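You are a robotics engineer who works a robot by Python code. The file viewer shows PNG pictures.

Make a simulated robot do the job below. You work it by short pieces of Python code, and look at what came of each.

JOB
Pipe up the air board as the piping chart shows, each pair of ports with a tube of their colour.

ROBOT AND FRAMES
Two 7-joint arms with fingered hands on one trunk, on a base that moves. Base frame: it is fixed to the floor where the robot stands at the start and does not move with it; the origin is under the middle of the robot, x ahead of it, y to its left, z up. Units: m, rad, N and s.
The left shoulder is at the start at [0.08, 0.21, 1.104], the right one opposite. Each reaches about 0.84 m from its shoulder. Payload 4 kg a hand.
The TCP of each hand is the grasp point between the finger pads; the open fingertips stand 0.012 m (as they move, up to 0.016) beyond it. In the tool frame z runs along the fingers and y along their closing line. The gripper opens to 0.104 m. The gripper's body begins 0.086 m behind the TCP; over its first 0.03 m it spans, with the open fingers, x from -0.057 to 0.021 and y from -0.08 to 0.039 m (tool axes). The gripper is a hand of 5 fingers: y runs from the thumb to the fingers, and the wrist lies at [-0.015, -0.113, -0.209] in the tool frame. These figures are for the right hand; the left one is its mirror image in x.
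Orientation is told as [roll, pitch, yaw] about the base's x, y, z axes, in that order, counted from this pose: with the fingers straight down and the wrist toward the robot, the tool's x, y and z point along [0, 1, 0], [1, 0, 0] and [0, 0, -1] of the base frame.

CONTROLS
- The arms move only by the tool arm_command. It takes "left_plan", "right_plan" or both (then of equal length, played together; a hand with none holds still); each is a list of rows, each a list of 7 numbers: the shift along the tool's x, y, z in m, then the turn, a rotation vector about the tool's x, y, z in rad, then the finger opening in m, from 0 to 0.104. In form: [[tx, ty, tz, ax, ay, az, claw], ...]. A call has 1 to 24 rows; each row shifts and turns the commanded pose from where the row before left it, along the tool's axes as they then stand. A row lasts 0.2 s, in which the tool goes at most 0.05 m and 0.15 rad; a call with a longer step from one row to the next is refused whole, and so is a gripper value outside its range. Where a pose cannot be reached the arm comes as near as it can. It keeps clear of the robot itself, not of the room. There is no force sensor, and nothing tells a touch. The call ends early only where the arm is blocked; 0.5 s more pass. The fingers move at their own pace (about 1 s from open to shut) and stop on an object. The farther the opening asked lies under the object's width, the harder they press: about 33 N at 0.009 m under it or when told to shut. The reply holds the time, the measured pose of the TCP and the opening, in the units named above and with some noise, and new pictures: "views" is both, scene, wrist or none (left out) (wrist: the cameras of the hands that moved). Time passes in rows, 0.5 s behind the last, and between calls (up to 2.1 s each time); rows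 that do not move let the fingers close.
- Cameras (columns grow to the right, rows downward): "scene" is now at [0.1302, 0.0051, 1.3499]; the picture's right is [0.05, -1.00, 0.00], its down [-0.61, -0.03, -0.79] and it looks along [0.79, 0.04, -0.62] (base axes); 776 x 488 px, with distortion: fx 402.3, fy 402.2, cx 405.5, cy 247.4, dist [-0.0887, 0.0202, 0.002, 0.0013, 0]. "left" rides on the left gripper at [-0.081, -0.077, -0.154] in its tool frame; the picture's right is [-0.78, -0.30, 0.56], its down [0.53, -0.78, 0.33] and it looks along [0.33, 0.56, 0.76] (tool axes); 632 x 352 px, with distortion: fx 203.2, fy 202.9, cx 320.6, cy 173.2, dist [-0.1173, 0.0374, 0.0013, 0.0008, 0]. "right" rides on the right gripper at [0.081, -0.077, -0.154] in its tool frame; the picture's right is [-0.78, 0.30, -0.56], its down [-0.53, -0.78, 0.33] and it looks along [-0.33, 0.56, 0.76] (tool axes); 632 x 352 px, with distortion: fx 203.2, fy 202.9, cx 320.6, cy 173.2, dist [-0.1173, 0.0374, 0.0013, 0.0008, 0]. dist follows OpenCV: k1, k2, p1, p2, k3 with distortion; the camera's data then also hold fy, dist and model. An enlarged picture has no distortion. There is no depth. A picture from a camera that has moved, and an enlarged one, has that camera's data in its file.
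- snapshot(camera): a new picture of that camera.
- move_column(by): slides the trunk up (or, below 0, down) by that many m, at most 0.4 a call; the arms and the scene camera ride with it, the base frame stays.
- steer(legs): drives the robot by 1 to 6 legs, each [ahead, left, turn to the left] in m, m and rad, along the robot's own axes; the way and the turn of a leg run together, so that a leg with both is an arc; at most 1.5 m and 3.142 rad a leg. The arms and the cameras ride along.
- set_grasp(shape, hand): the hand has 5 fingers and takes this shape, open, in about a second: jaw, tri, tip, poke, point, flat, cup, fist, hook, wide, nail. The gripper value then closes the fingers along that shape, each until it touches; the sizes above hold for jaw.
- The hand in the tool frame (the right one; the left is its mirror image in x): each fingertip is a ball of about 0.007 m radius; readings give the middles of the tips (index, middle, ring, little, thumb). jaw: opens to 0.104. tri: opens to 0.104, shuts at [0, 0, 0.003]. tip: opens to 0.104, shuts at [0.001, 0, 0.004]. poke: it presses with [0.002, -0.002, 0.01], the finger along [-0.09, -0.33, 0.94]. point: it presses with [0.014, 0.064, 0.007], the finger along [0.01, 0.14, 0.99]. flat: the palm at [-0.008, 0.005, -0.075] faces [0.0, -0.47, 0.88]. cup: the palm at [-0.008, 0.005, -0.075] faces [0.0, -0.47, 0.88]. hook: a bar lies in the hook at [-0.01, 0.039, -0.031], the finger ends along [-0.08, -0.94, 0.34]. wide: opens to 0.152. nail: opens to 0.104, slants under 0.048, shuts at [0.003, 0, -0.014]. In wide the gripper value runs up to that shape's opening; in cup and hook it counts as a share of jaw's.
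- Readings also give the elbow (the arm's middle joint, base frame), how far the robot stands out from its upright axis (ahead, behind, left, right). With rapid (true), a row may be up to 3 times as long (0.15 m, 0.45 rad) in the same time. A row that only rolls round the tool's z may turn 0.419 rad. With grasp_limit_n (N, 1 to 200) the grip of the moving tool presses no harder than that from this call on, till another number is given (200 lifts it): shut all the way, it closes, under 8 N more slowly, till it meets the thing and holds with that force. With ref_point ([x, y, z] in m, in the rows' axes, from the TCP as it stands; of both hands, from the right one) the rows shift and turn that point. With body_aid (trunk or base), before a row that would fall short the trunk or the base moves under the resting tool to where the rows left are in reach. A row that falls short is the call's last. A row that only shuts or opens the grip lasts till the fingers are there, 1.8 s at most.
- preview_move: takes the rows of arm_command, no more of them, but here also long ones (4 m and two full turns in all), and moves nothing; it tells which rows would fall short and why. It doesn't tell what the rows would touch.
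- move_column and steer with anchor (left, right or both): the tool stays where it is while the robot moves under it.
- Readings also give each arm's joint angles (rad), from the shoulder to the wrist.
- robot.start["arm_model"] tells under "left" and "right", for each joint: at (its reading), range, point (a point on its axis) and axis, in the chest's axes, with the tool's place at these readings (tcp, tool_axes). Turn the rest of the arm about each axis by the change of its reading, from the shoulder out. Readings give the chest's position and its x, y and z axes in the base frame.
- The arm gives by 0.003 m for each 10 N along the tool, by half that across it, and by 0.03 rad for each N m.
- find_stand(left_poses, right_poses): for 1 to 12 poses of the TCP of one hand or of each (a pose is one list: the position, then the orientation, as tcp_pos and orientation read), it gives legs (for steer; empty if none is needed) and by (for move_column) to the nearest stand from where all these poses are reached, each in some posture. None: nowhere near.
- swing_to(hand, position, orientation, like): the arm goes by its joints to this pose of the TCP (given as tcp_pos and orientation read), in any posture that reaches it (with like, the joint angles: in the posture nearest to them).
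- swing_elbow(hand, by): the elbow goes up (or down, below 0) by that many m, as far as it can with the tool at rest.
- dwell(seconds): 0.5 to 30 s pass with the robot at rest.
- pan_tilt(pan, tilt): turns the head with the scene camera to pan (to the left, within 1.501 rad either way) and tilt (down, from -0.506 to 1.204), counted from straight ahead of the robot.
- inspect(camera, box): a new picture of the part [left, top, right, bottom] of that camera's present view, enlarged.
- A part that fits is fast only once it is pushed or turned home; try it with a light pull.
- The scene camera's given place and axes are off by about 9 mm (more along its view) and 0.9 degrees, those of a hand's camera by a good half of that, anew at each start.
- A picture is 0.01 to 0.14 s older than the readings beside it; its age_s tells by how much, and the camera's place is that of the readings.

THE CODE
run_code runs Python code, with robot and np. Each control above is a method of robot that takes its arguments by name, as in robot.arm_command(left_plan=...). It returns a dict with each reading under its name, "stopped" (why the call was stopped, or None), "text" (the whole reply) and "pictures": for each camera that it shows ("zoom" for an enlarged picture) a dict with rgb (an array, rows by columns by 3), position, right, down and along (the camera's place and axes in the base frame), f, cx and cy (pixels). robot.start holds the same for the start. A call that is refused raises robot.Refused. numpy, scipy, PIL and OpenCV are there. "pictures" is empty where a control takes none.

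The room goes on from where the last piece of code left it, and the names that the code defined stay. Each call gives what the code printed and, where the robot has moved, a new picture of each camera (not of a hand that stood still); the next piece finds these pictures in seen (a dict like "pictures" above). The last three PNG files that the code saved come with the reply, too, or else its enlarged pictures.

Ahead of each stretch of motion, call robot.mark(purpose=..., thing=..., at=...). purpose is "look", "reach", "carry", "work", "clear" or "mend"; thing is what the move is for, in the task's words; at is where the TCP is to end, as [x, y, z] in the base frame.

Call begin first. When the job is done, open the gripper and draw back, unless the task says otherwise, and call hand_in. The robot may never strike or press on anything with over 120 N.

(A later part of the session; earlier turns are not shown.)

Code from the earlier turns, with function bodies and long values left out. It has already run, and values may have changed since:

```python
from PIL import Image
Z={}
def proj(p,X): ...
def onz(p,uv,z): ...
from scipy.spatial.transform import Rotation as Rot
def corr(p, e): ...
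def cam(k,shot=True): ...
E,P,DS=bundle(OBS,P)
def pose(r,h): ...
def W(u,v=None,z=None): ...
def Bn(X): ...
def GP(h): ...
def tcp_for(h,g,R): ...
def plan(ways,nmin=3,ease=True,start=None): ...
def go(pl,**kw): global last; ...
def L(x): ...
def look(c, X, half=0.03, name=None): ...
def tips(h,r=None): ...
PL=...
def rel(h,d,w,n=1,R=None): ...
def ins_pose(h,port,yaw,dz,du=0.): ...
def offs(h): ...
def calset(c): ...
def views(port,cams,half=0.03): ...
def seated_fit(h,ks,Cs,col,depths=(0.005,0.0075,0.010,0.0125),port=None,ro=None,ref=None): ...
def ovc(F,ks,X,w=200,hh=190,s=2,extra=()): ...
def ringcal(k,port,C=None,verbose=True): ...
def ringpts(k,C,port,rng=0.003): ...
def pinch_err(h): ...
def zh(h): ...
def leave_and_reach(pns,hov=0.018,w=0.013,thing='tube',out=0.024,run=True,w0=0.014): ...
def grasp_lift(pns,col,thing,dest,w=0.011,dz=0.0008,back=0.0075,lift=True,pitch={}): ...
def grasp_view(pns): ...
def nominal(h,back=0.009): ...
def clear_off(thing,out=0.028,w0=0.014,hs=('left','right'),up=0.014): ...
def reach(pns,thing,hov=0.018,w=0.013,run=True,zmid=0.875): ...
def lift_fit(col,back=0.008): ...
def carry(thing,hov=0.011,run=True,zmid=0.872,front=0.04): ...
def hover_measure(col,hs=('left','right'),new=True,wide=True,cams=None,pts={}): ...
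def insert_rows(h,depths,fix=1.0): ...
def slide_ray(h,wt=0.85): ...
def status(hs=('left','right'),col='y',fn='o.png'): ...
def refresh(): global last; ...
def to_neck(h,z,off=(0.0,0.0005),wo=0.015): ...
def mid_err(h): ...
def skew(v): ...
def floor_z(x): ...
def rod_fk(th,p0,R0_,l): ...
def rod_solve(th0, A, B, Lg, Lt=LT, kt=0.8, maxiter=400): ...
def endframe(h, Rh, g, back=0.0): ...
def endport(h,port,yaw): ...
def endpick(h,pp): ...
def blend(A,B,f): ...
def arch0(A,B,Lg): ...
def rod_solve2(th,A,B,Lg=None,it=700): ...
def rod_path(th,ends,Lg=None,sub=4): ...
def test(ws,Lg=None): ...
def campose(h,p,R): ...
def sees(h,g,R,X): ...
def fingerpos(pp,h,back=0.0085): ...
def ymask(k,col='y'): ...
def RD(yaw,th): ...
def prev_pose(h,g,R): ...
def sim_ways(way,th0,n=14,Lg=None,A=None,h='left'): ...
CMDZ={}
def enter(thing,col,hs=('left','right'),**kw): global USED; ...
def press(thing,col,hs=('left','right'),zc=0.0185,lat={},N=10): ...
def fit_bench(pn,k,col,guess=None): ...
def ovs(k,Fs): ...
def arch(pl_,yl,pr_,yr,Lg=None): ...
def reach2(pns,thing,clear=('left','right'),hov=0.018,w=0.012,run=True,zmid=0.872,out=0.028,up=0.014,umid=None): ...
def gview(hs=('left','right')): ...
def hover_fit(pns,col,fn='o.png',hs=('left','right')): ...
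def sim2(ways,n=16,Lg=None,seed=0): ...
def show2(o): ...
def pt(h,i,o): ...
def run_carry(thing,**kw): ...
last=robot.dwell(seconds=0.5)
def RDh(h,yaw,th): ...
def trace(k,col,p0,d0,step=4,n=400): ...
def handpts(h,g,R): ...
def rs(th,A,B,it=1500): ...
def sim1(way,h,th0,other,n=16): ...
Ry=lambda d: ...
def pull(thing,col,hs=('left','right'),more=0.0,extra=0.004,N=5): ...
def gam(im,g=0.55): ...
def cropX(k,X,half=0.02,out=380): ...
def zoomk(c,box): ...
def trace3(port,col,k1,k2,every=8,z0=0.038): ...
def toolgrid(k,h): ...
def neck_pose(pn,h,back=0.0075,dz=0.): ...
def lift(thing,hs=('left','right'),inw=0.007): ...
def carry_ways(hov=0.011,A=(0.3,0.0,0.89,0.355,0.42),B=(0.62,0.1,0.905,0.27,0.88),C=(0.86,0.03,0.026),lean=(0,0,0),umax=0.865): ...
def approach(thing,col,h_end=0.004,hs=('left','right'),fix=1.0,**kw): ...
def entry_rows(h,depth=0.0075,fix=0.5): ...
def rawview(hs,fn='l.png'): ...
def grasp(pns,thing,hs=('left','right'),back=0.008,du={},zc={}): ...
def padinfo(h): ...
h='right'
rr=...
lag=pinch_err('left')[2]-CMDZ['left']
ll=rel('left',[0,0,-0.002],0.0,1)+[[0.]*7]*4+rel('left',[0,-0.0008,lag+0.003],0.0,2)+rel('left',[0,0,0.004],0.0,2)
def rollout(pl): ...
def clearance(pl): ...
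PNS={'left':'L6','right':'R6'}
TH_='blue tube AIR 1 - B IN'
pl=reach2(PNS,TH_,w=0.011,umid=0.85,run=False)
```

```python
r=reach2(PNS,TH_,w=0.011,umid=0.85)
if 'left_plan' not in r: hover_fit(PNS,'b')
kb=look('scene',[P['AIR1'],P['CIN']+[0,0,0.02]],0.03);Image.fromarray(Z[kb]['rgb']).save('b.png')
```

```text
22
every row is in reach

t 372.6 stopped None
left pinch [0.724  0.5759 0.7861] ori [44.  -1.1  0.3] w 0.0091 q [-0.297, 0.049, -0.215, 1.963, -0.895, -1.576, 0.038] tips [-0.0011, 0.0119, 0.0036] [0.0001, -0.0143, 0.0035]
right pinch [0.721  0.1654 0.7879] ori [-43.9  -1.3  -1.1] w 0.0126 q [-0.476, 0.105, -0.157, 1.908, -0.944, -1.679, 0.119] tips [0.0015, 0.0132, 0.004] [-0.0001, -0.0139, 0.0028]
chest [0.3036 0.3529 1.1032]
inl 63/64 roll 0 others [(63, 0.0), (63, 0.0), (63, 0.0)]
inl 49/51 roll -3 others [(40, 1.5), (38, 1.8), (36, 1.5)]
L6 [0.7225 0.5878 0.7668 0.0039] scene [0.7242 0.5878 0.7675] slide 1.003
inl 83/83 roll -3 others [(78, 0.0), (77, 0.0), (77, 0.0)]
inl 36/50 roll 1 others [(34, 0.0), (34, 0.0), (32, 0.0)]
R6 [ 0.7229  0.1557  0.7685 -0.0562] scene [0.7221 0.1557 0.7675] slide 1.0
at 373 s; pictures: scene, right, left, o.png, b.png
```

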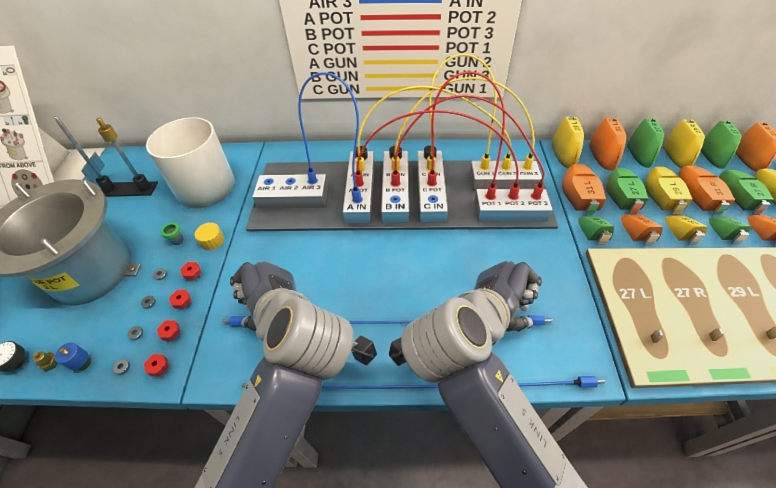

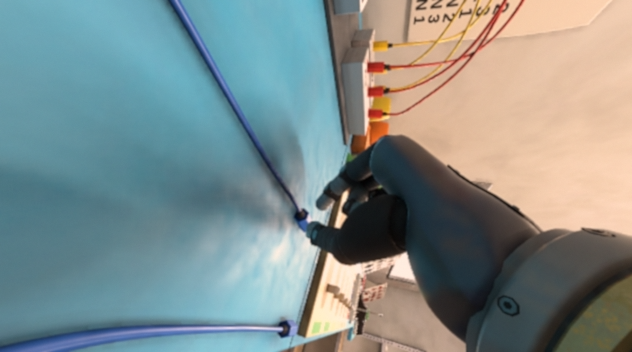

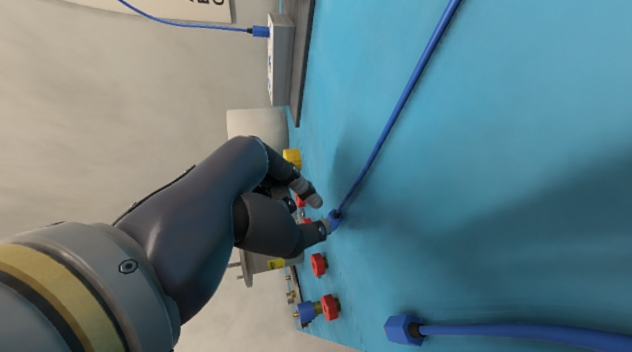

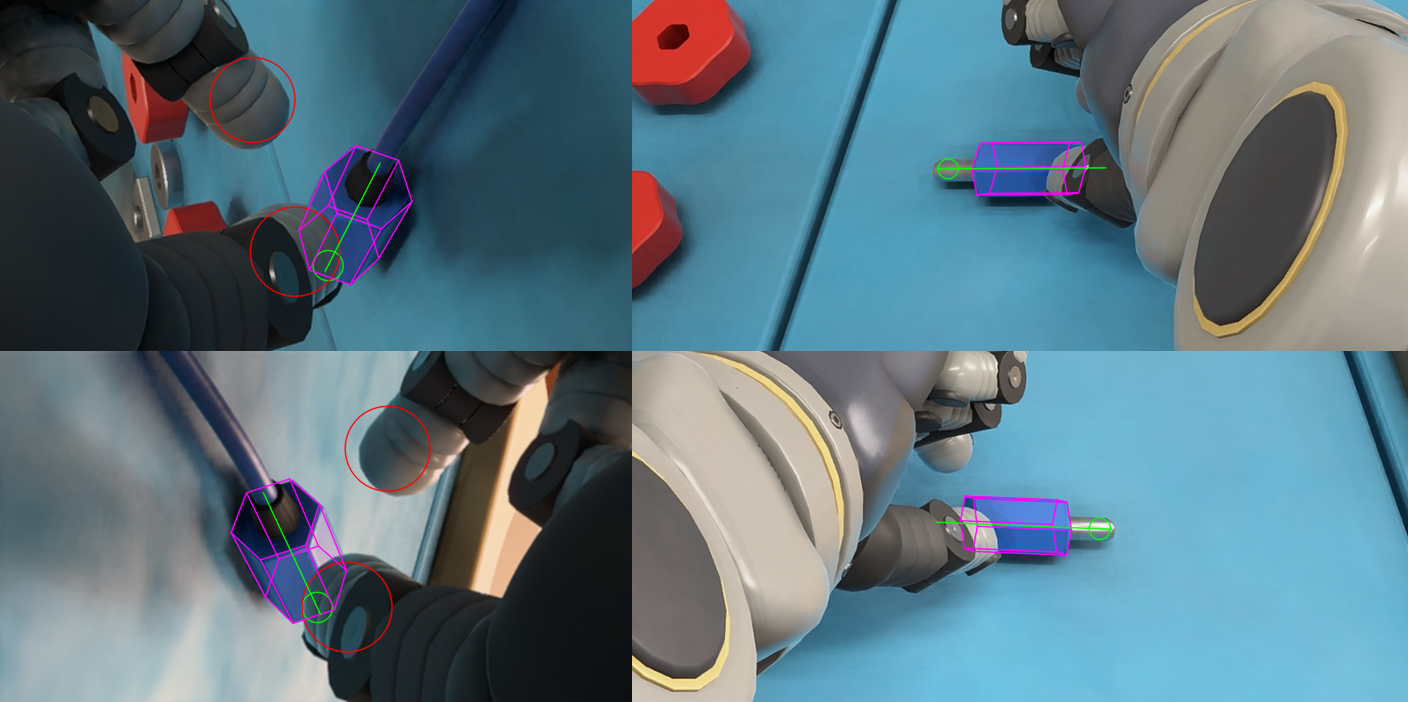

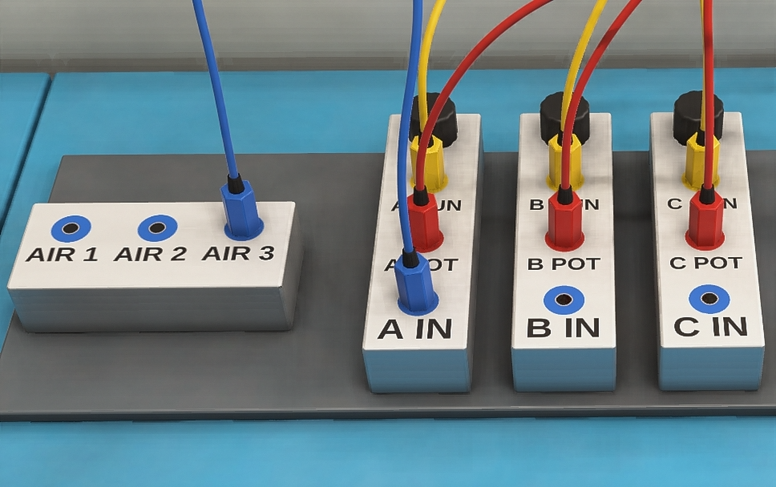

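```python
PL['L6'][0]=0.7229;PL['R6'][3]=-0.04;PL['R6'][0]=0.7226
grasp(PNS,TH_)
```

```text
t 375.2 stopped None
left pinch [0.7229 0.5806 0.7683] ori [43.9 -1.1 -0.2] w 0.0001 q [-0.288, 0.0, -0.208, 1.943, -0.894, -1.513, 0.073] tips [-0.0011, 0.0059, 0.0051] [0.0, -0.0105, 0.0042]
right pinch [0.7239 0.1633 0.7691] ori [-44.   -1.5  -2.2] w 0.0 q [-0.469, 0.089, -0.152, 1.854, -0.944, -1.641, 0.176] tips [0.0013, 0.009, 0.0049] [0.0, -0.0078, 0.0029]
chest [0.3031 0.3527 1.1033]
left off target mm [0.  0.8 0.5] tips apart 16.5 w 0.0001
right off target mm [ 1.  -0.3  1.2] tips apart 17.0 w 0.0
at 375 s; pictures: scene, right, left, o.png
```

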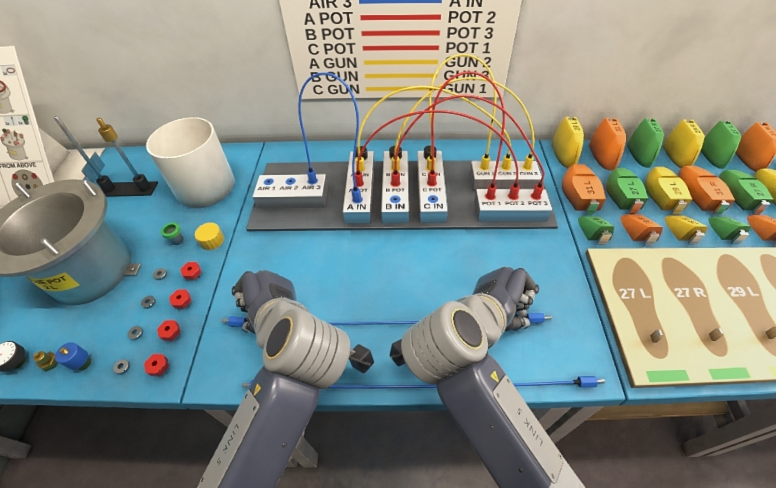

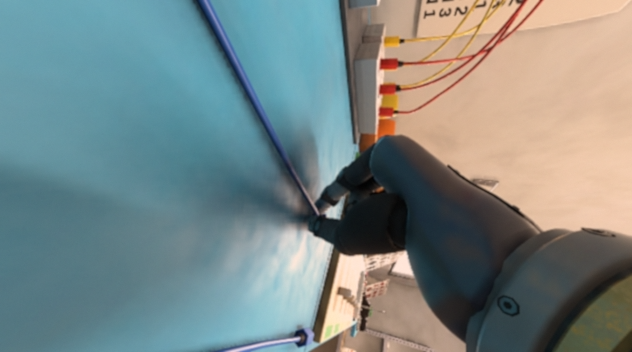

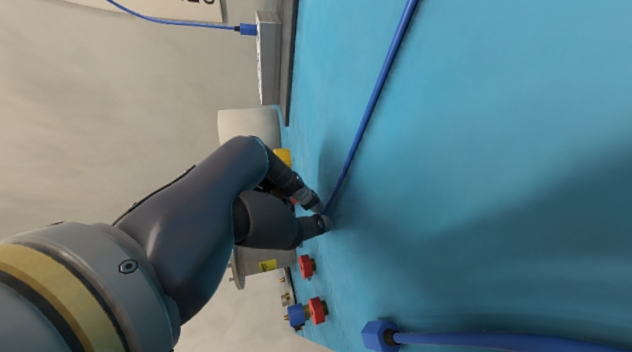

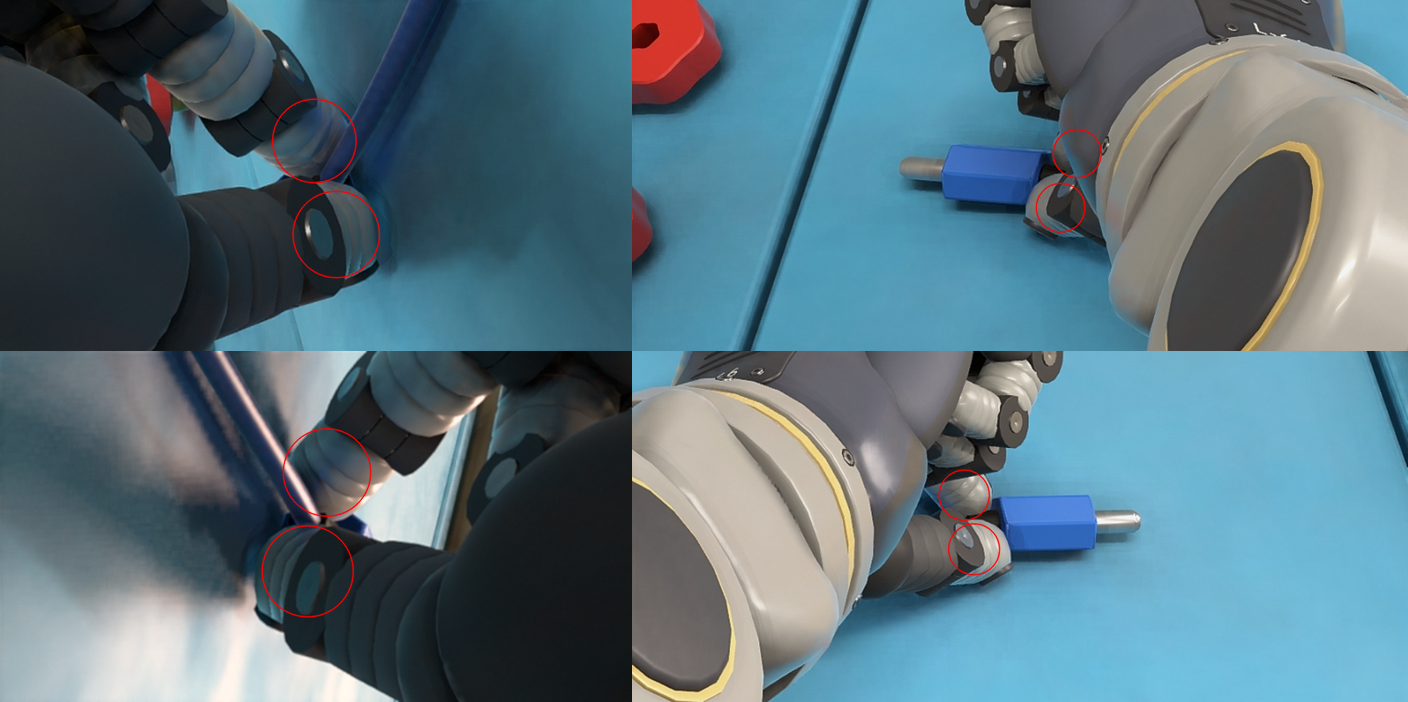

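```python
k=look('scene',W(1.02,0.76,0.82),0.1);Image.fromarray(Z[k]['rgb']).save('b.png');KC=k
lift(TH_); print(last['left_gripper_width'],last['right_gripper_width'])
nominal('left',0.0065);nominal('right',0.0065)
TGT={'left':('AIR1',25),'right':('BIN',24)}
kw=dict(A=(0.32,0.15,0.888,0.358,0.42),B=(0.64,0.5,0.905,0.27,0.88),C=(0.87,0.035,0.025),umax=0.86)
ways=carry_ways(**kw);show2(sim2(ways));pl=plan(ways,nmin=16);print(len(pl['left_plan']));clearance(pl)
```

```text
t 376.4 stopped None
left pinch [0.7229 0.5734 0.791 ] ori [43.9 -1.1 -0.2] w 0.0001 q [-0.302, 0.051, -0.222, 1.977, -0.894, -1.59, 0.028] tips [-0.0011, 0.0059, 0.0051] [0.0, -0.0105, 0.0042]
right pinch [0.7248 0.1693 0.7884] ori [-43.8  -1.1  -2.1] w 0.0 q [-0.48, 0.138, -0.162, 1.881, -0.948, -1.705, 0.127] tips [0.0013, 0.009, 0.0049] [-0.0008, -0.008, 0.0026]
chest [0.3036 0.3529 1.1032]
[16.5, 17.3] span 0.40412971949823884
0.0001 0.0
   bend   6  11  15  17  17  12   6   3   2   3   3   3   4   4   4   4   4
   side   5   2   0   1   5   9   9   6   3   2   1   1   2   2   3   3   3
  mid u  77  75  74  76  80  85  86  85  84  85  86  88  90  92  94  96  97
  mid z  76  76  78  80  82  88  95 100 102 103 104 104 104 103 102 101 100
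  low z   0   0   0   0   0   0   0   0   0   0   0   0   0  89  88  87  86
 hand u  72  73  73  74  75  76  77  79  80  82  84  86  89  92  94  96  97
 hand z  79  82  84  86  88  89  89  90  90  91  91  91  90  89  88  87  86
   span  40  39  39  38  37  36  34  32  31  29  27  26  26  25  25  25  25
23
hands clear cm [1, 1, 2, 2, 3, 4, 6, 7, 9, 12, 14, 16, 18, 20, 21, 22, 23, 24, 24, 23, 23, 23, 23]
left pinch [(72, 57, 79), (73, 58, 83), (75, 59, 88), (79, 59, 90), (84, 59, 90), (91, 59, 90), (97, 60, 88), (100, 60, 86)]
right pinch [(73, 17, 79), (73, 19, 83), (75, 22, 88), (78, 26, 90), (82, 30, 90), (87, 34, 90), (92, 35, 88), (94, 36, 86)]
at 376 s; pictures: scene, right, left, b.png, o.png
```

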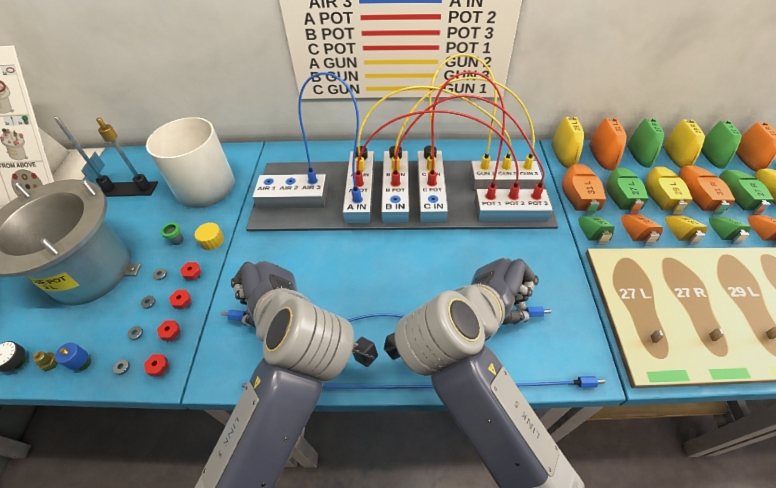

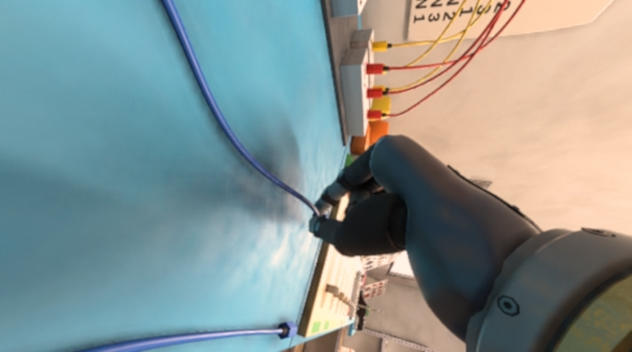

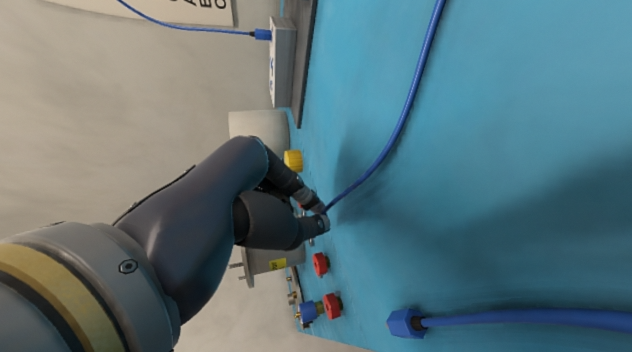

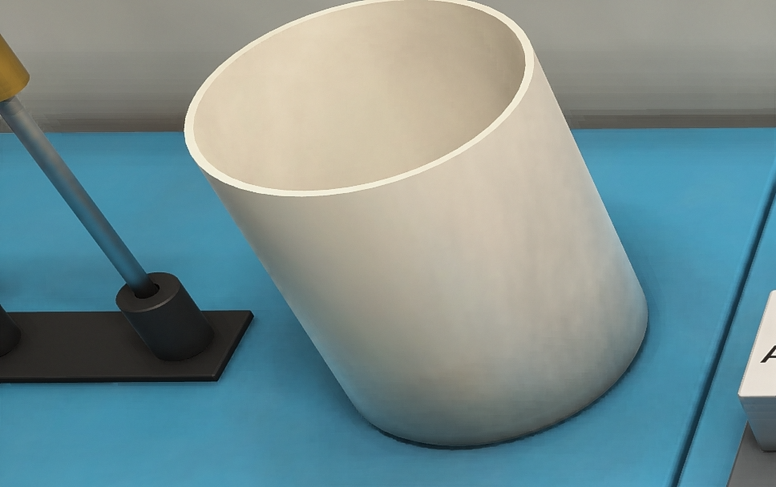

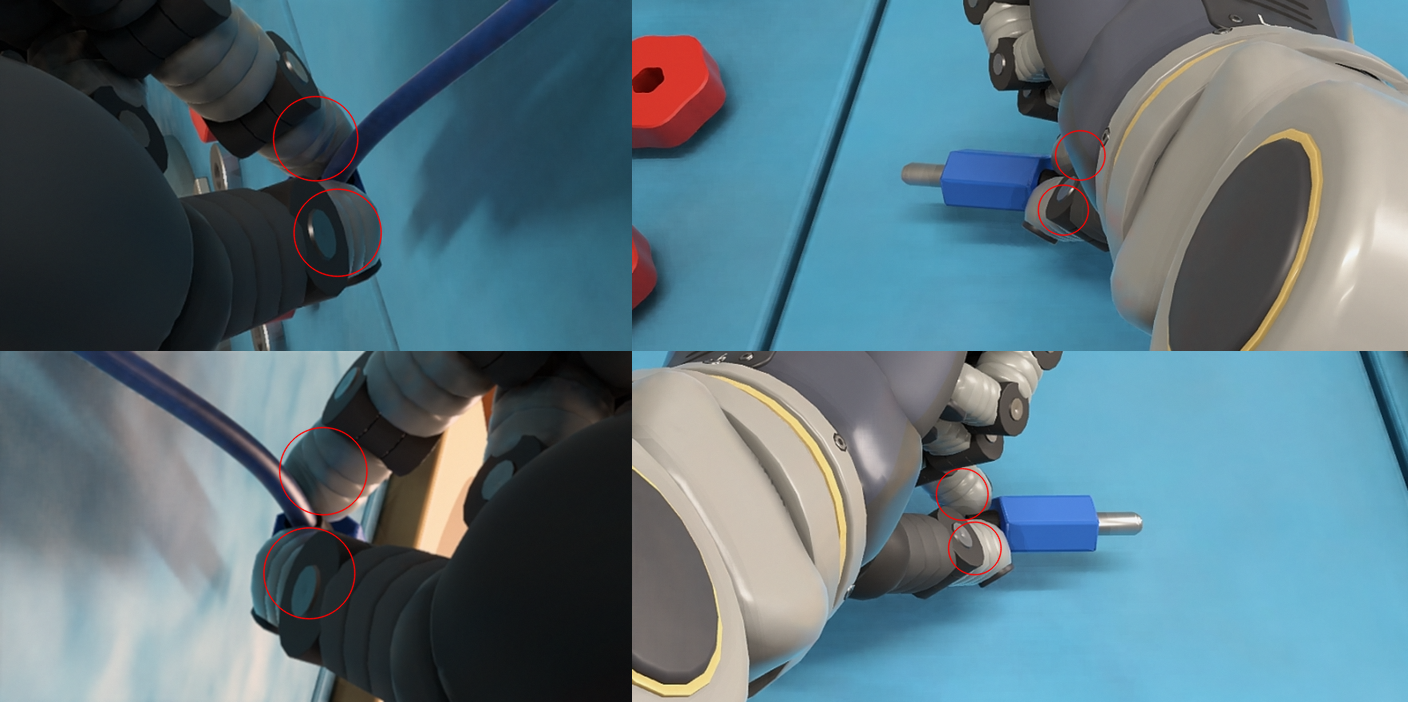

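```python
C=cam(KC)
pts=np.array([Bn(onz(C,q,0.761))[:2] for q in ((385,432),(420,444),(460,447),(520,437),(575,412),(620,377),(643,340))])
A_=np.c_[2*pts,np.ones(len(pts))];s=np.linalg.lstsq(A_,(pts**2).sum(1),rcond=None)[0];cc=s[:2];rad=np.sqrt(s[2]+cc@cc);print(cc,rad)
for z in (0.87,0.88,0.89,0.90):
    q=np.array([Bn(onz(C,q,z))[:2] for q in ((185,130),(215,178),(300,196),(420,170),(510,112),(534,60),(500,12),(250,42))])
    A_=np.c_[2*q,np.ones(len(q))];s=np.linalg.lstsq(A_,(q**2).sum(1),rcond=None)[0];print(z,s[:2],np.sqrt(s[2]+s[:2]@s[:2]))
for yaw in (20,25,30,35):
    p1,R1=ins_pose('left','AIR1',yaw,-0.02)
    box=[Bn(p1+R1@np.array([x,y,z])) for x in (-0.021,0.057) for y in (-0.08,0.039) for z in (-0.086,-0.13)]
    print(yaw,'box dist to cup wall',min(np.linalg.norm(b[:2]-cc)-rad for b in box).round(3),{n:(round(np.linalg.norm(v[0][:2]-cc)-rad-v[1],3),v[0][2].round(3)) for n,v in handpts('left',p1+R1@GP('left'),R1).items()})
```

```text
[1.0303 0.7476] 0.05917191197434475
0.87 [1.0535 0.763 ] 0.0622344534986499
0.88 [1.0396 0.7536] 0.060833830758837956
0.89 [1.0257 0.7442] 0.05943320801903026
0.9 [1.0118 0.7348] 0.05803258527921565
20 box dist to cup wall -0.016 {'cam': (0.085, 0.993), 'stalk': (0.098, 0.978), 'wrist': (0.088, 0.962), 'palm': (-0.001, 0.884), 'thumb': (0.07, 0.869)}
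25 box dist to cup wall -0.004 {'cam': (0.093, 0.993), 'stalk': (0.108, 0.978), 'wrist': (0.101, 0.962), 'palm': (0.007, 0.884), 'thumb': (0.076, 0.869)}
30 box dist to cup wall 0.004 {'cam': (0.1, 0.993), 'stalk': (0.117, 0.978), 'wrist': (0.112, 0.962), 'palm': (0.015, 0.884), 'thumb': (0.082, 0.869)}
35 box dist to cup wall 0.014 {'cam': (0.107, 0.993), 'stalk': (0.126, 0.978), 'wrist': (0.124, 0.962), 'palm': (0.023, 0.884), 'thumb': (0.087, 0.869)}
at 376 s; pictures: none, as the robot has not moved
```

```python
TGT={'left':('AIR1',42),'right':('BIN',24)}
kw=dict(A=(0.33,0.17,0.888,0.358,0.42),B=(0.66,0.52,0.905,0.27,0.88),C=(0.88,0.035,0.024),umax=0.86)
ways=carry_ways(**kw);show2(sim2(ways));pl=plan(ways,nmin=16);print(len(pl['left_plan']));clearance(pl)
CUP=(cc,rad)
def cupclear(g,R):
    p1=tcp_for('left',g,R);box=[Bn(p1+R@np.array([x,y,z])) for x in (-0.021,0.057) for y in (-0.08,0.039) for z in (-0.086,-0.13)]
    return min(np.hypot(max(0,np.linalg.norm(b[:2]-CUP[0])-CUP[1]),max(0,b[2]-0.887)) for b in box)
print([round(cupclear(*a)*100) for a in rollout(pl)['left']])
t=robot.preview_move(**pl)['text'];print(t[:t.find('left fingertips')])
```

```text
bend   6  11  15  17  17  13   8   5   4   3   3   3   4   4   4   4   4
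   side   5   2   1   1   4   9   9   7   5   3   2   1   2   3   4   4   3
  mid u  77  75  75  77  81  85  87  86  86  86  87  88  89  91  93  95  97
  mid z  76  76  78  80  82  87  93  98 101 103 104 104 104 103 102 101 100
  low z   0   0   0   0   0   0   0   0   0   0   0   0   0  89  88  87  86
 hand u  72  73  74  74  75  76  77  79  80  82  84  86  88  91  93  95  97
 hand z  79  82  84  86  88  89  89  90  90  90  91  91  90  89  88  87  86
   span  40  39  39  38  37  36  34  33  31  29  28  27  26  25  25  25  25
23
hands clear cm [1, 1, 2, 2, 3, 4, 5, 6, 8, 10, 12, 14, 16, 17, 18, 19, 20, 21, 21, 21, 20, 20, 20]
left pinch [(72, 57, 79), (73, 58, 83), (76, 59, 88), (79, 59, 89), (83, 59, 90), (90, 59, 90), (97, 60, 88), (100, 60, 86)]
right pinch [(73, 17, 79), (73, 19, 83), (75, 22, 88), (78, 26, 89), (82, 30, 90), (87, 33, 90), (92, 35, 88), (94, 36, 86)]
[27, 27, 27, 26, 26, 25, 25, 24, 23, 22, 21, 20, 19, 17, 15, 13, 10, 7, 5, 4, 3, 3, 3]
every row is in reach
at 376 s; pictures: scene
```

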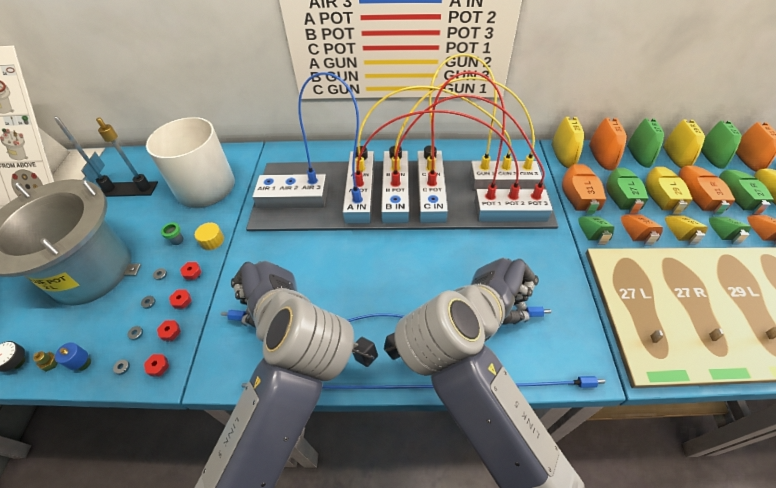

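```python
r=run_carry(TH_,**kw)
if r:
    print([round(np.linalg.norm(np.subtract(*tips(h)))*1000,1) for h in ('left','right')])
    full=r['pictures'].get('left') or robot.snapshot(camera='left')['pictures']['left']
    uv=proj(corr(full,E['l']),P['BIN']+[0,0,0.015]);print('B IN in left camera',uv)
    CAMS={} if (10<uv[0]<620 and 10<uv[1]<335) else {'right':('scene',)}
    hover_measure('b');rawview(('left',))
```

```text
23
every row is in reach

t 381.5 stopped None
left pinch [0.9968 0.6014 0.8547] ori [-45.8   0.2  42. ] w 0.0001 q [-0.061, 0.672, 0.4, 1.361, 0.11, -1.07, 0.627] tips [-0.0027, 0.0047, 0.0045] [0.0, -0.0105, 0.0042]
right pinch [0.9459 0.3562 0.8554] ori [ 45.7   0.1 -24.1] w 0.0 q [-0.52, 0.604, 0.363, 1.464, -0.016, -1.063, 0.813] tips [0.0013, 0.009, 0.0049] [-0.0008, -0.008, 0.0026]
chest [0.305  0.3534 1.1028]
[15.4, 17.3]
B IN in left camera [572.1354 434.6563]
s_562 ring pts 74 / 72 shift mm [-0.22 -0.24]
r_563 ring pts 32 / 72 shift mm [-1.14 -2.72]
inl 168/189 roll 4 others [(168, 0.0), (167, 0.0), (167, 0.0)]
left pivot -1.2 side 3.2 roll 4 tips (along,up,side) mm [[-6.2, 1.9, 6.4], [-5.3, 4.0, -8.9]]
  >> left AIR1 tip offset mm [ 2.03 -0.28 10.26] axis tilt deg [2.9 1.2]
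s_564 ring pts 74 / 72 shift mm [-0.13 -0.31]
inl 53/54 roll 4 others [(46, 1.6), (46, 2.6), (45, 2.1)]
right pivot 1.5 side 1.4 roll 4 tips (along,up,side) mm [[2.0, -2.7, 13.1], [1.6, 0.5, -3.9]]
  >> right BIN tip offset mm [-5.22 -3.22 17.84] axis tilt deg [ 0.5 -2.2]
at 381 s; pictures: scene, right, left, o.png, l.png
```

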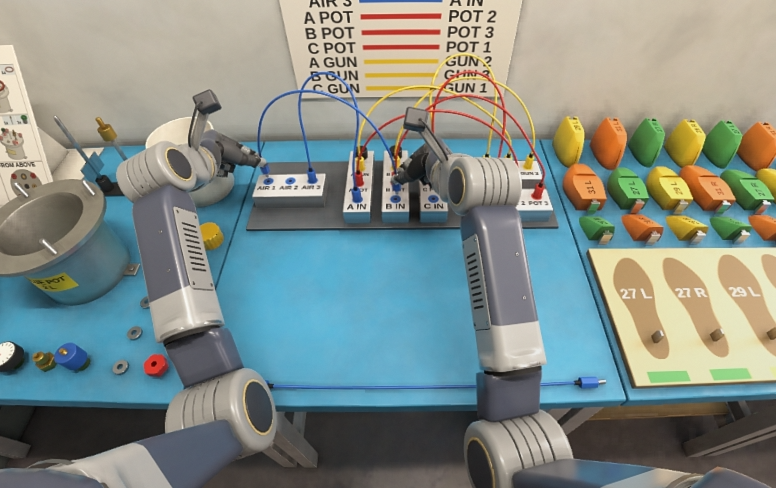

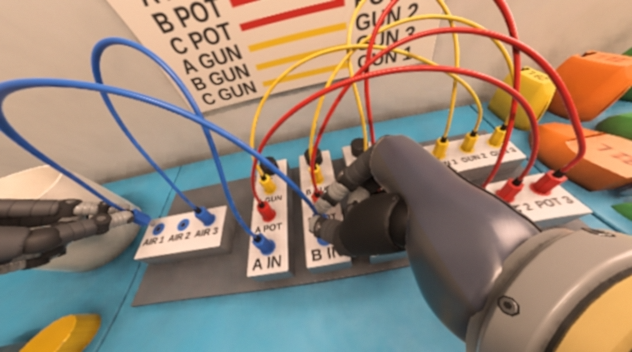

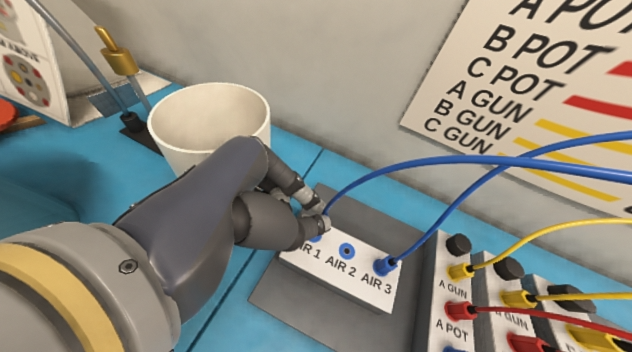

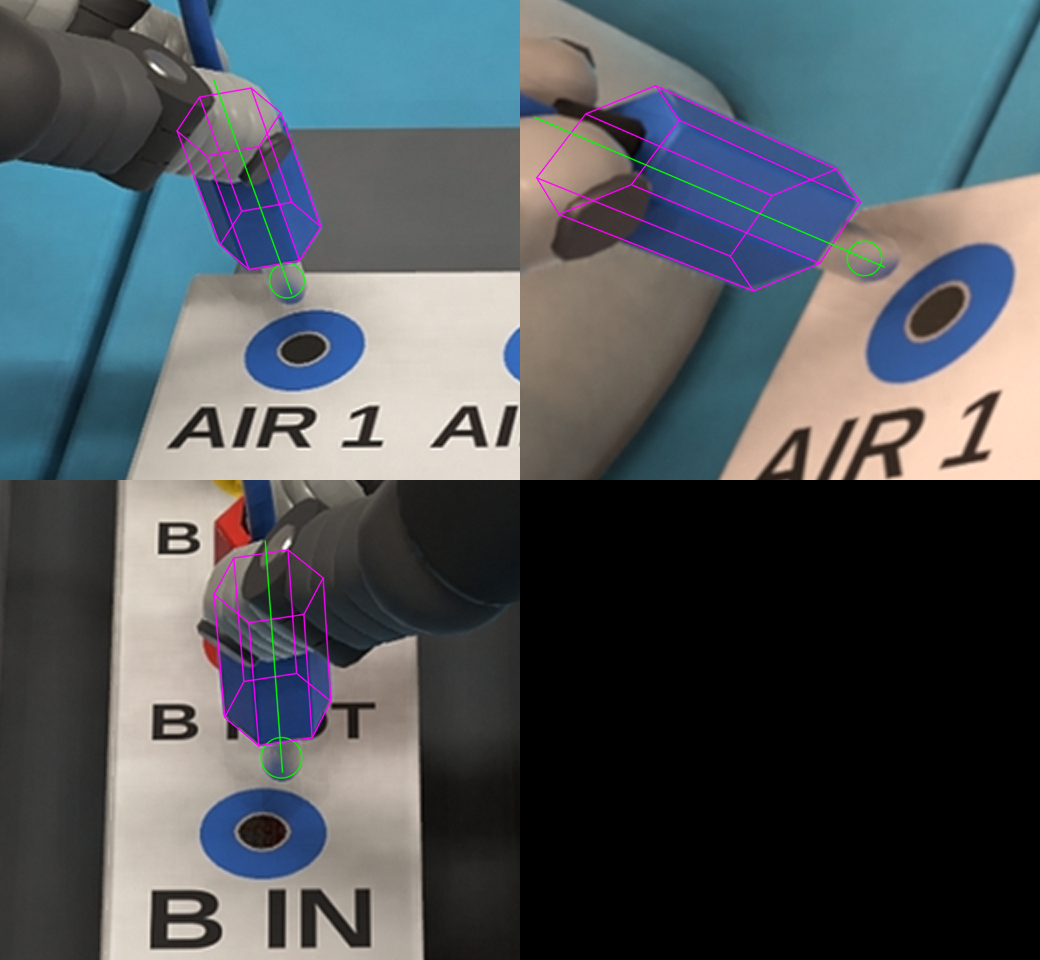

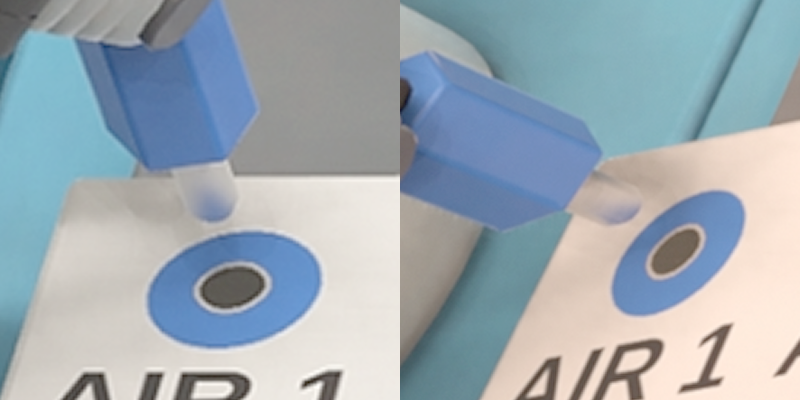

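```python
nominal('right',0.0065)
approach(TH_,'b',h_end=0.004,hs=('left',),fix=1.0); rawview(('left',))
```

```text
t 382.6 stopped None
left pinch [0.9986 0.6027 0.8481] ori [-44.7   3.   42. ] w 0.0001 q [-0.051, 0.702, 0.4, 1.323, 0.096, -1.11, 0.637] tips [-0.0027, 0.0047, 0.0045] [0.0, -0.0105, 0.0042]
right pinch [0.9457 0.3562 0.8553] ori [ 45.7   0.1 -24.1] w 0.0 q [-0.52, 0.602, 0.363, 1.466, -0.016, -1.065, 0.813] tips [0.0013, 0.009, 0.0049] [-0.0008, -0.008, 0.0026]
chest [0.305  0.3534 1.1028]
s_565 ring pts 67 / 66 shift mm [-0.18 -0.22]
r_566 ring pts 31 / 64 shift mm [-0.28  0.21]
inl 177/195 roll 4 others [(177, 0.0), (177, 0.0), (177, 0.0)]
left pivot -1.5 side 4.8 roll 4 tips (along,up,side) mm [[-6.0, 1.0, 8.1], [-5.6, 3.1, -7.2]]
  >> left AIR1 tip offset mm [0.91 0.44 3.49] axis tilt deg [1.5 1.1]
at 383 s; pictures: scene, left, o.png, l.png
```

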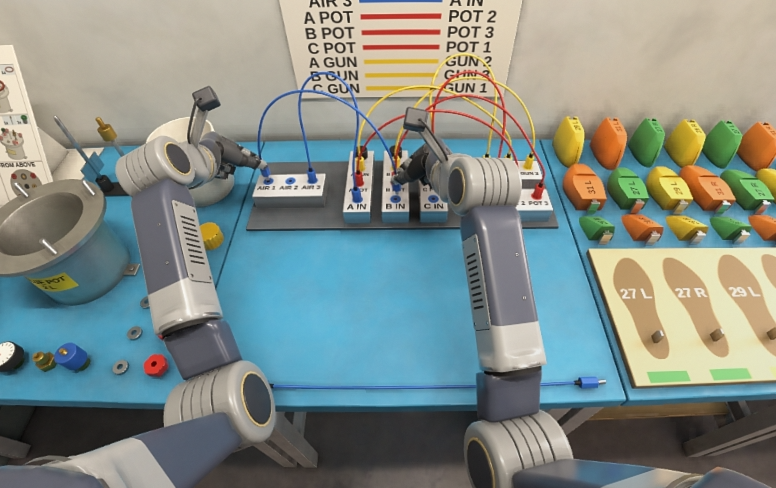

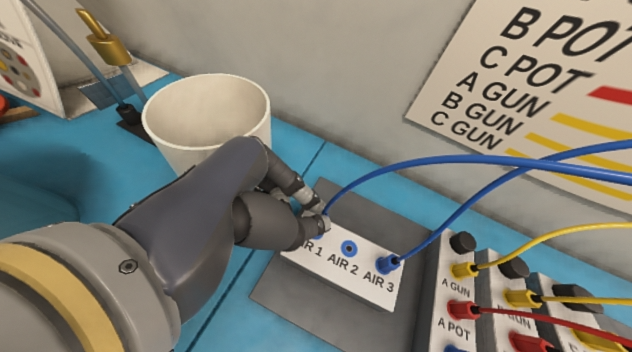

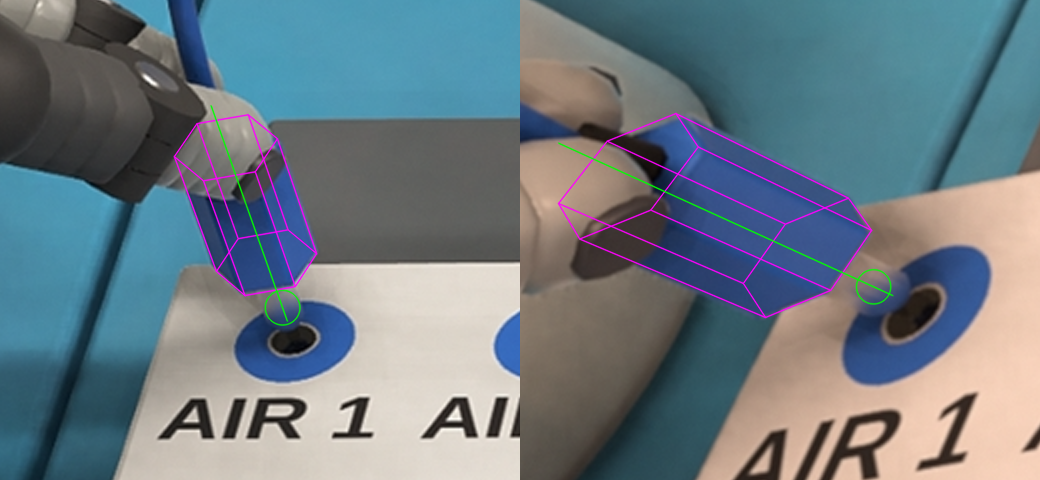

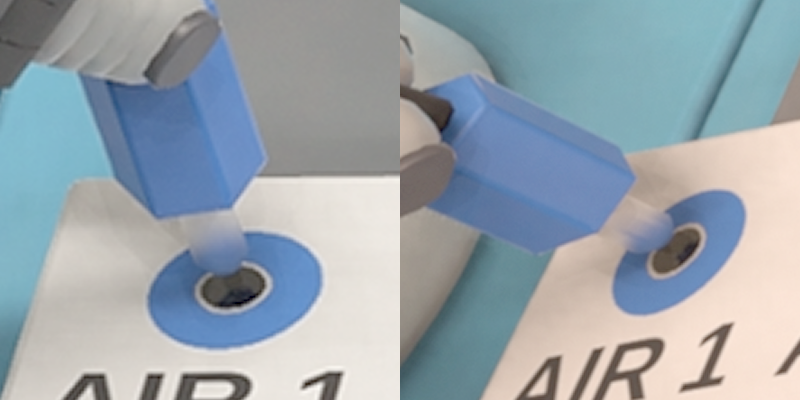

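```python
enter(TH_,'b',('left',)); padinfo('left'); rawview(('left',))
```

```text
left commanded pinch-port mm [-1.1  1.8 35.1] uprighting [0.5 0.4 0. ]
t 383.8 stopped None
left pinch [0.9975 0.6027 0.8404] ori [-44.9   3.8  42. ] w 0.0001 q [-0.047, 0.691, 0.405, 1.309, 0.108, -1.096, 0.634] tips [-0.0027, 0.0047, 0.0045] [0.0, -0.0105, 0.0042]
right pinch [0.945  0.3559 0.8563] ori [ 45.7  -0.1 -24.1] w 0.0 q [-0.52, 0.602, 0.363, 1.464, -0.016, -1.063, 0.813] tips [0.0013, 0.009, 0.0049] [-0.0008, -0.008, 0.0026]
chest [0.3042 0.3535 1.1028]
left pinch-port (read) mm [-2.3  1.5 38.4]
inl 166/189 roll 4 others [(159, 0.0), (159, 0.1), (158, 0.1)]
  >> AIR1 gap mm 8.7 top leans (u,v) deg [-0.1 -0.6] tip off [-0.3 -0.2]
plug top - port [-0.3 -0.5 32.7] index - top [4.4 6.3 6. ] thumb - top [-8.4 -2.3  5.4]
at 384 s; pictures: scene, left, o.png, l.png
```

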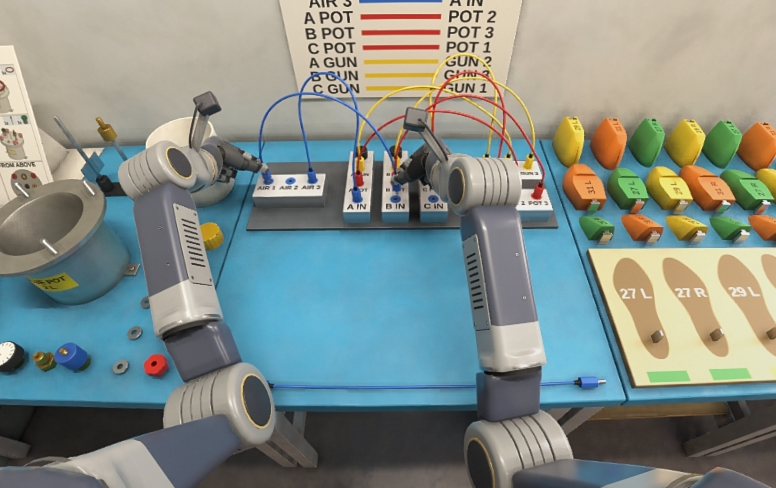

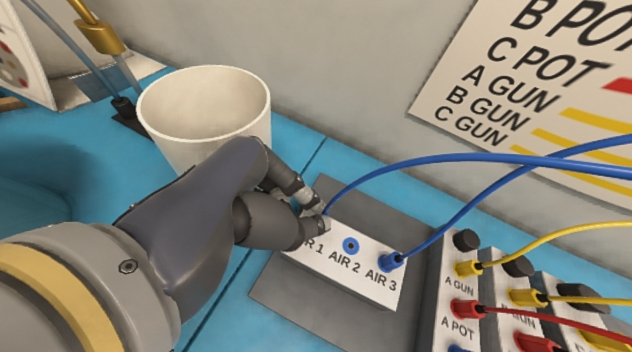

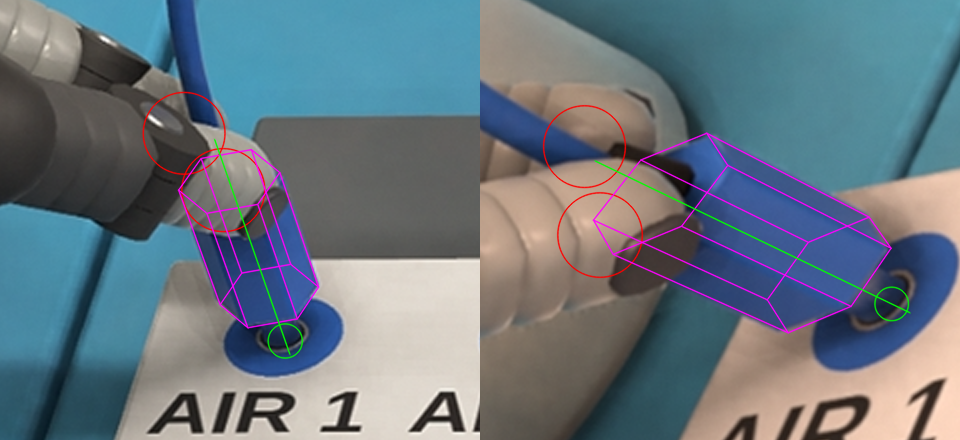

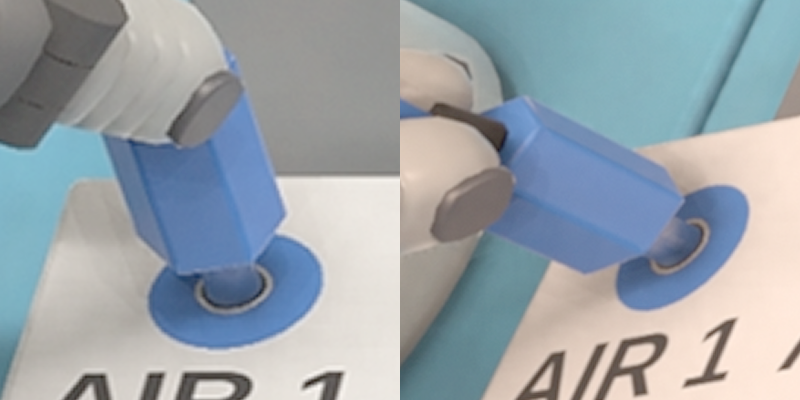

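```python
press(TH_,'b',('left',),zc=0.0165,lat={'left':(-0.0009,0.0005)}); padinfo('left');rawview(('left',))
```

```text
t 385.1 stopped None
left pinch [0.9973 0.6038 0.8299] ori [-45.5   3.3  42.1] w 0.0001 q [-0.045, 0.672, 0.41, 1.286, 0.127, -1.049, 0.621] tips [-0.0019, 0.0061, 0.0053] [-0.0008, -0.0088, 0.0036]
right pinch [0.9448 0.3558 0.8564] ori [ 45.9  -0.1 -24.1] w 0.0 q [-0.518, 0.606, 0.363, 1.457, -0.016, -1.059, 0.812] tips [0.0013, 0.009, 0.0049] [-0.0008, -0.008, 0.0026]
chest [0.3028 0.3529 1.1032]
left pinch-port (read) mm [-1.3  3.6 27.8]
inl 136/170 roll 3 others [(133, 0.1), (132, 0.0), (132, 0.1)]
  >> AIR1 gap mm 0.4 top leans (u,v) deg [1.5 0.4] tip off [-0.6 -0.3]
plug top - port [ 0.3  0.  24.4] index - top [4.5 7.8 2.8] thumb - top [-7.8 -0.7  4. ]
at 385 s; pictures: scene, left, o.png, l.png
```

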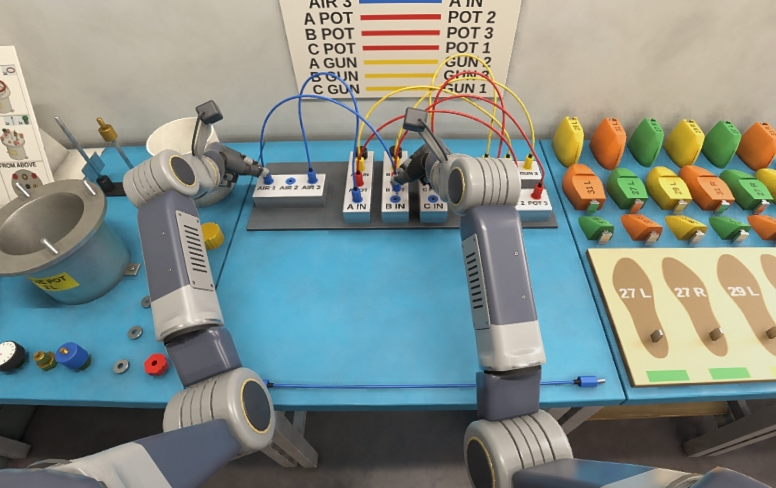

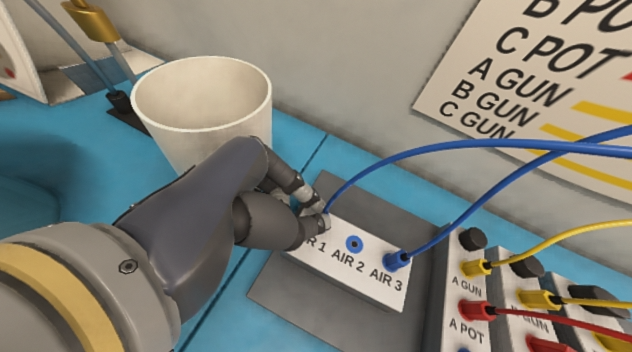

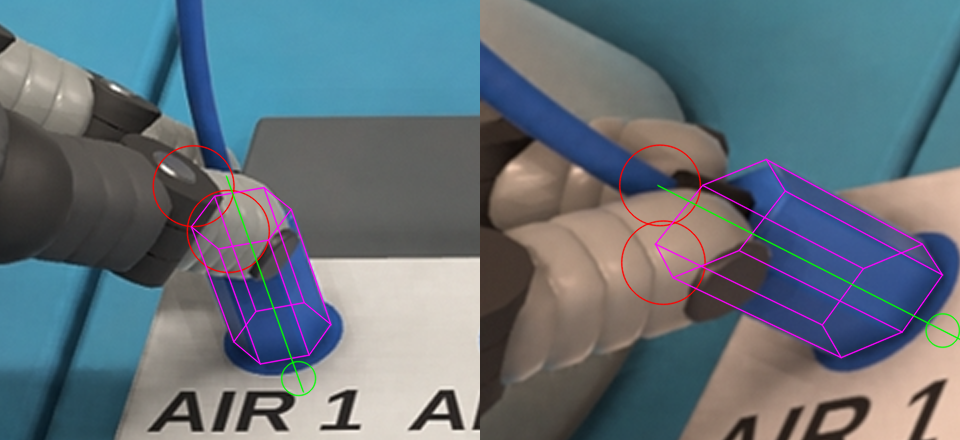

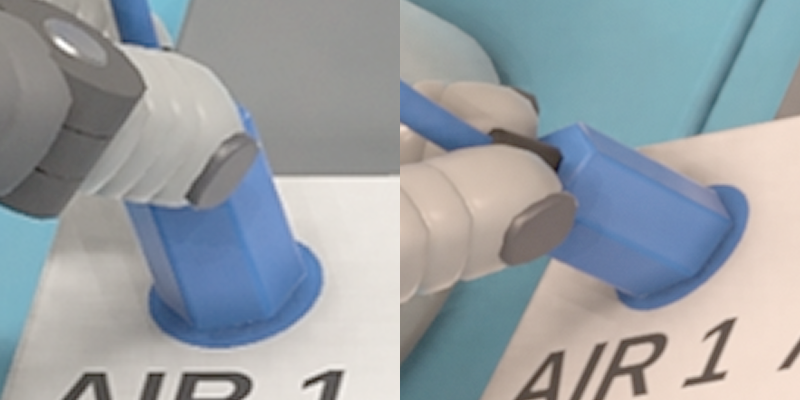

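```python
def pull2(thing,col,h,more=0.002,inw=(0,0),N=6):
    lag=max(0.006,min(0.016,pinch_err(h)[2]-CMDZ[h]))
    rows=(rel(h,[0,0,-more],0.0,2) if more else [])+rel(h,[*inw,lag+more+0.001],0.0,2)+rel(h,[0,0,0.004],0.0,2)
    robot.mark(purpose='work',thing=thing+', light pull',at=L(np.array(last[h+'_tcp_pos'])+[0,0,0.005]))
    go({h+'_plan':rows},grasp_limit_n=N);status((h,),col=col);padinfo(h);rawview((h,))
pull2(TH_,'b','left',inw=(0.0016,-0.0016))
```

```text
t 386.8 stopped None
left pinch [0.9985 0.6042 0.8327] ori [-44.6   4.   42.2] w 0.0001 q [-0.047, 0.691, 0.405, 1.297, 0.103, -1.091, 0.637] tips [-0.0014, 0.0013, 0.0037] [0.0023, -0.0052, 0.0029]
right pinch [0.9451 0.3565 0.8574] ori [ 45.9  -0.2 -24.1] w 0.0 q [-0.518, 0.606, 0.363, 1.463, -0.016, -1.063, 0.812] tips [0.0013, 0.009, 0.0049] [-0.0008, -0.008, 0.0026]
chest [0.3056 0.3545 1.1031]
left pinch-port (read) mm [-2.   5.1 30.1]
inl 141/187 roll 5 others [(138, 0.0), (137, 0.0), (136, 0.0)]
  >> AIR1 gap mm 0.7 top leans (u,v) deg [ 2.8 -2.7] tip off [-0.7 -0.1]
plug top - port [ 1.1 -1.8 24.6] index - top [0.5 8.  6.3] thumb - top [-6.5  5.9  4.8]
at 387 s; pictures: scene, left, o.png, l.png
```

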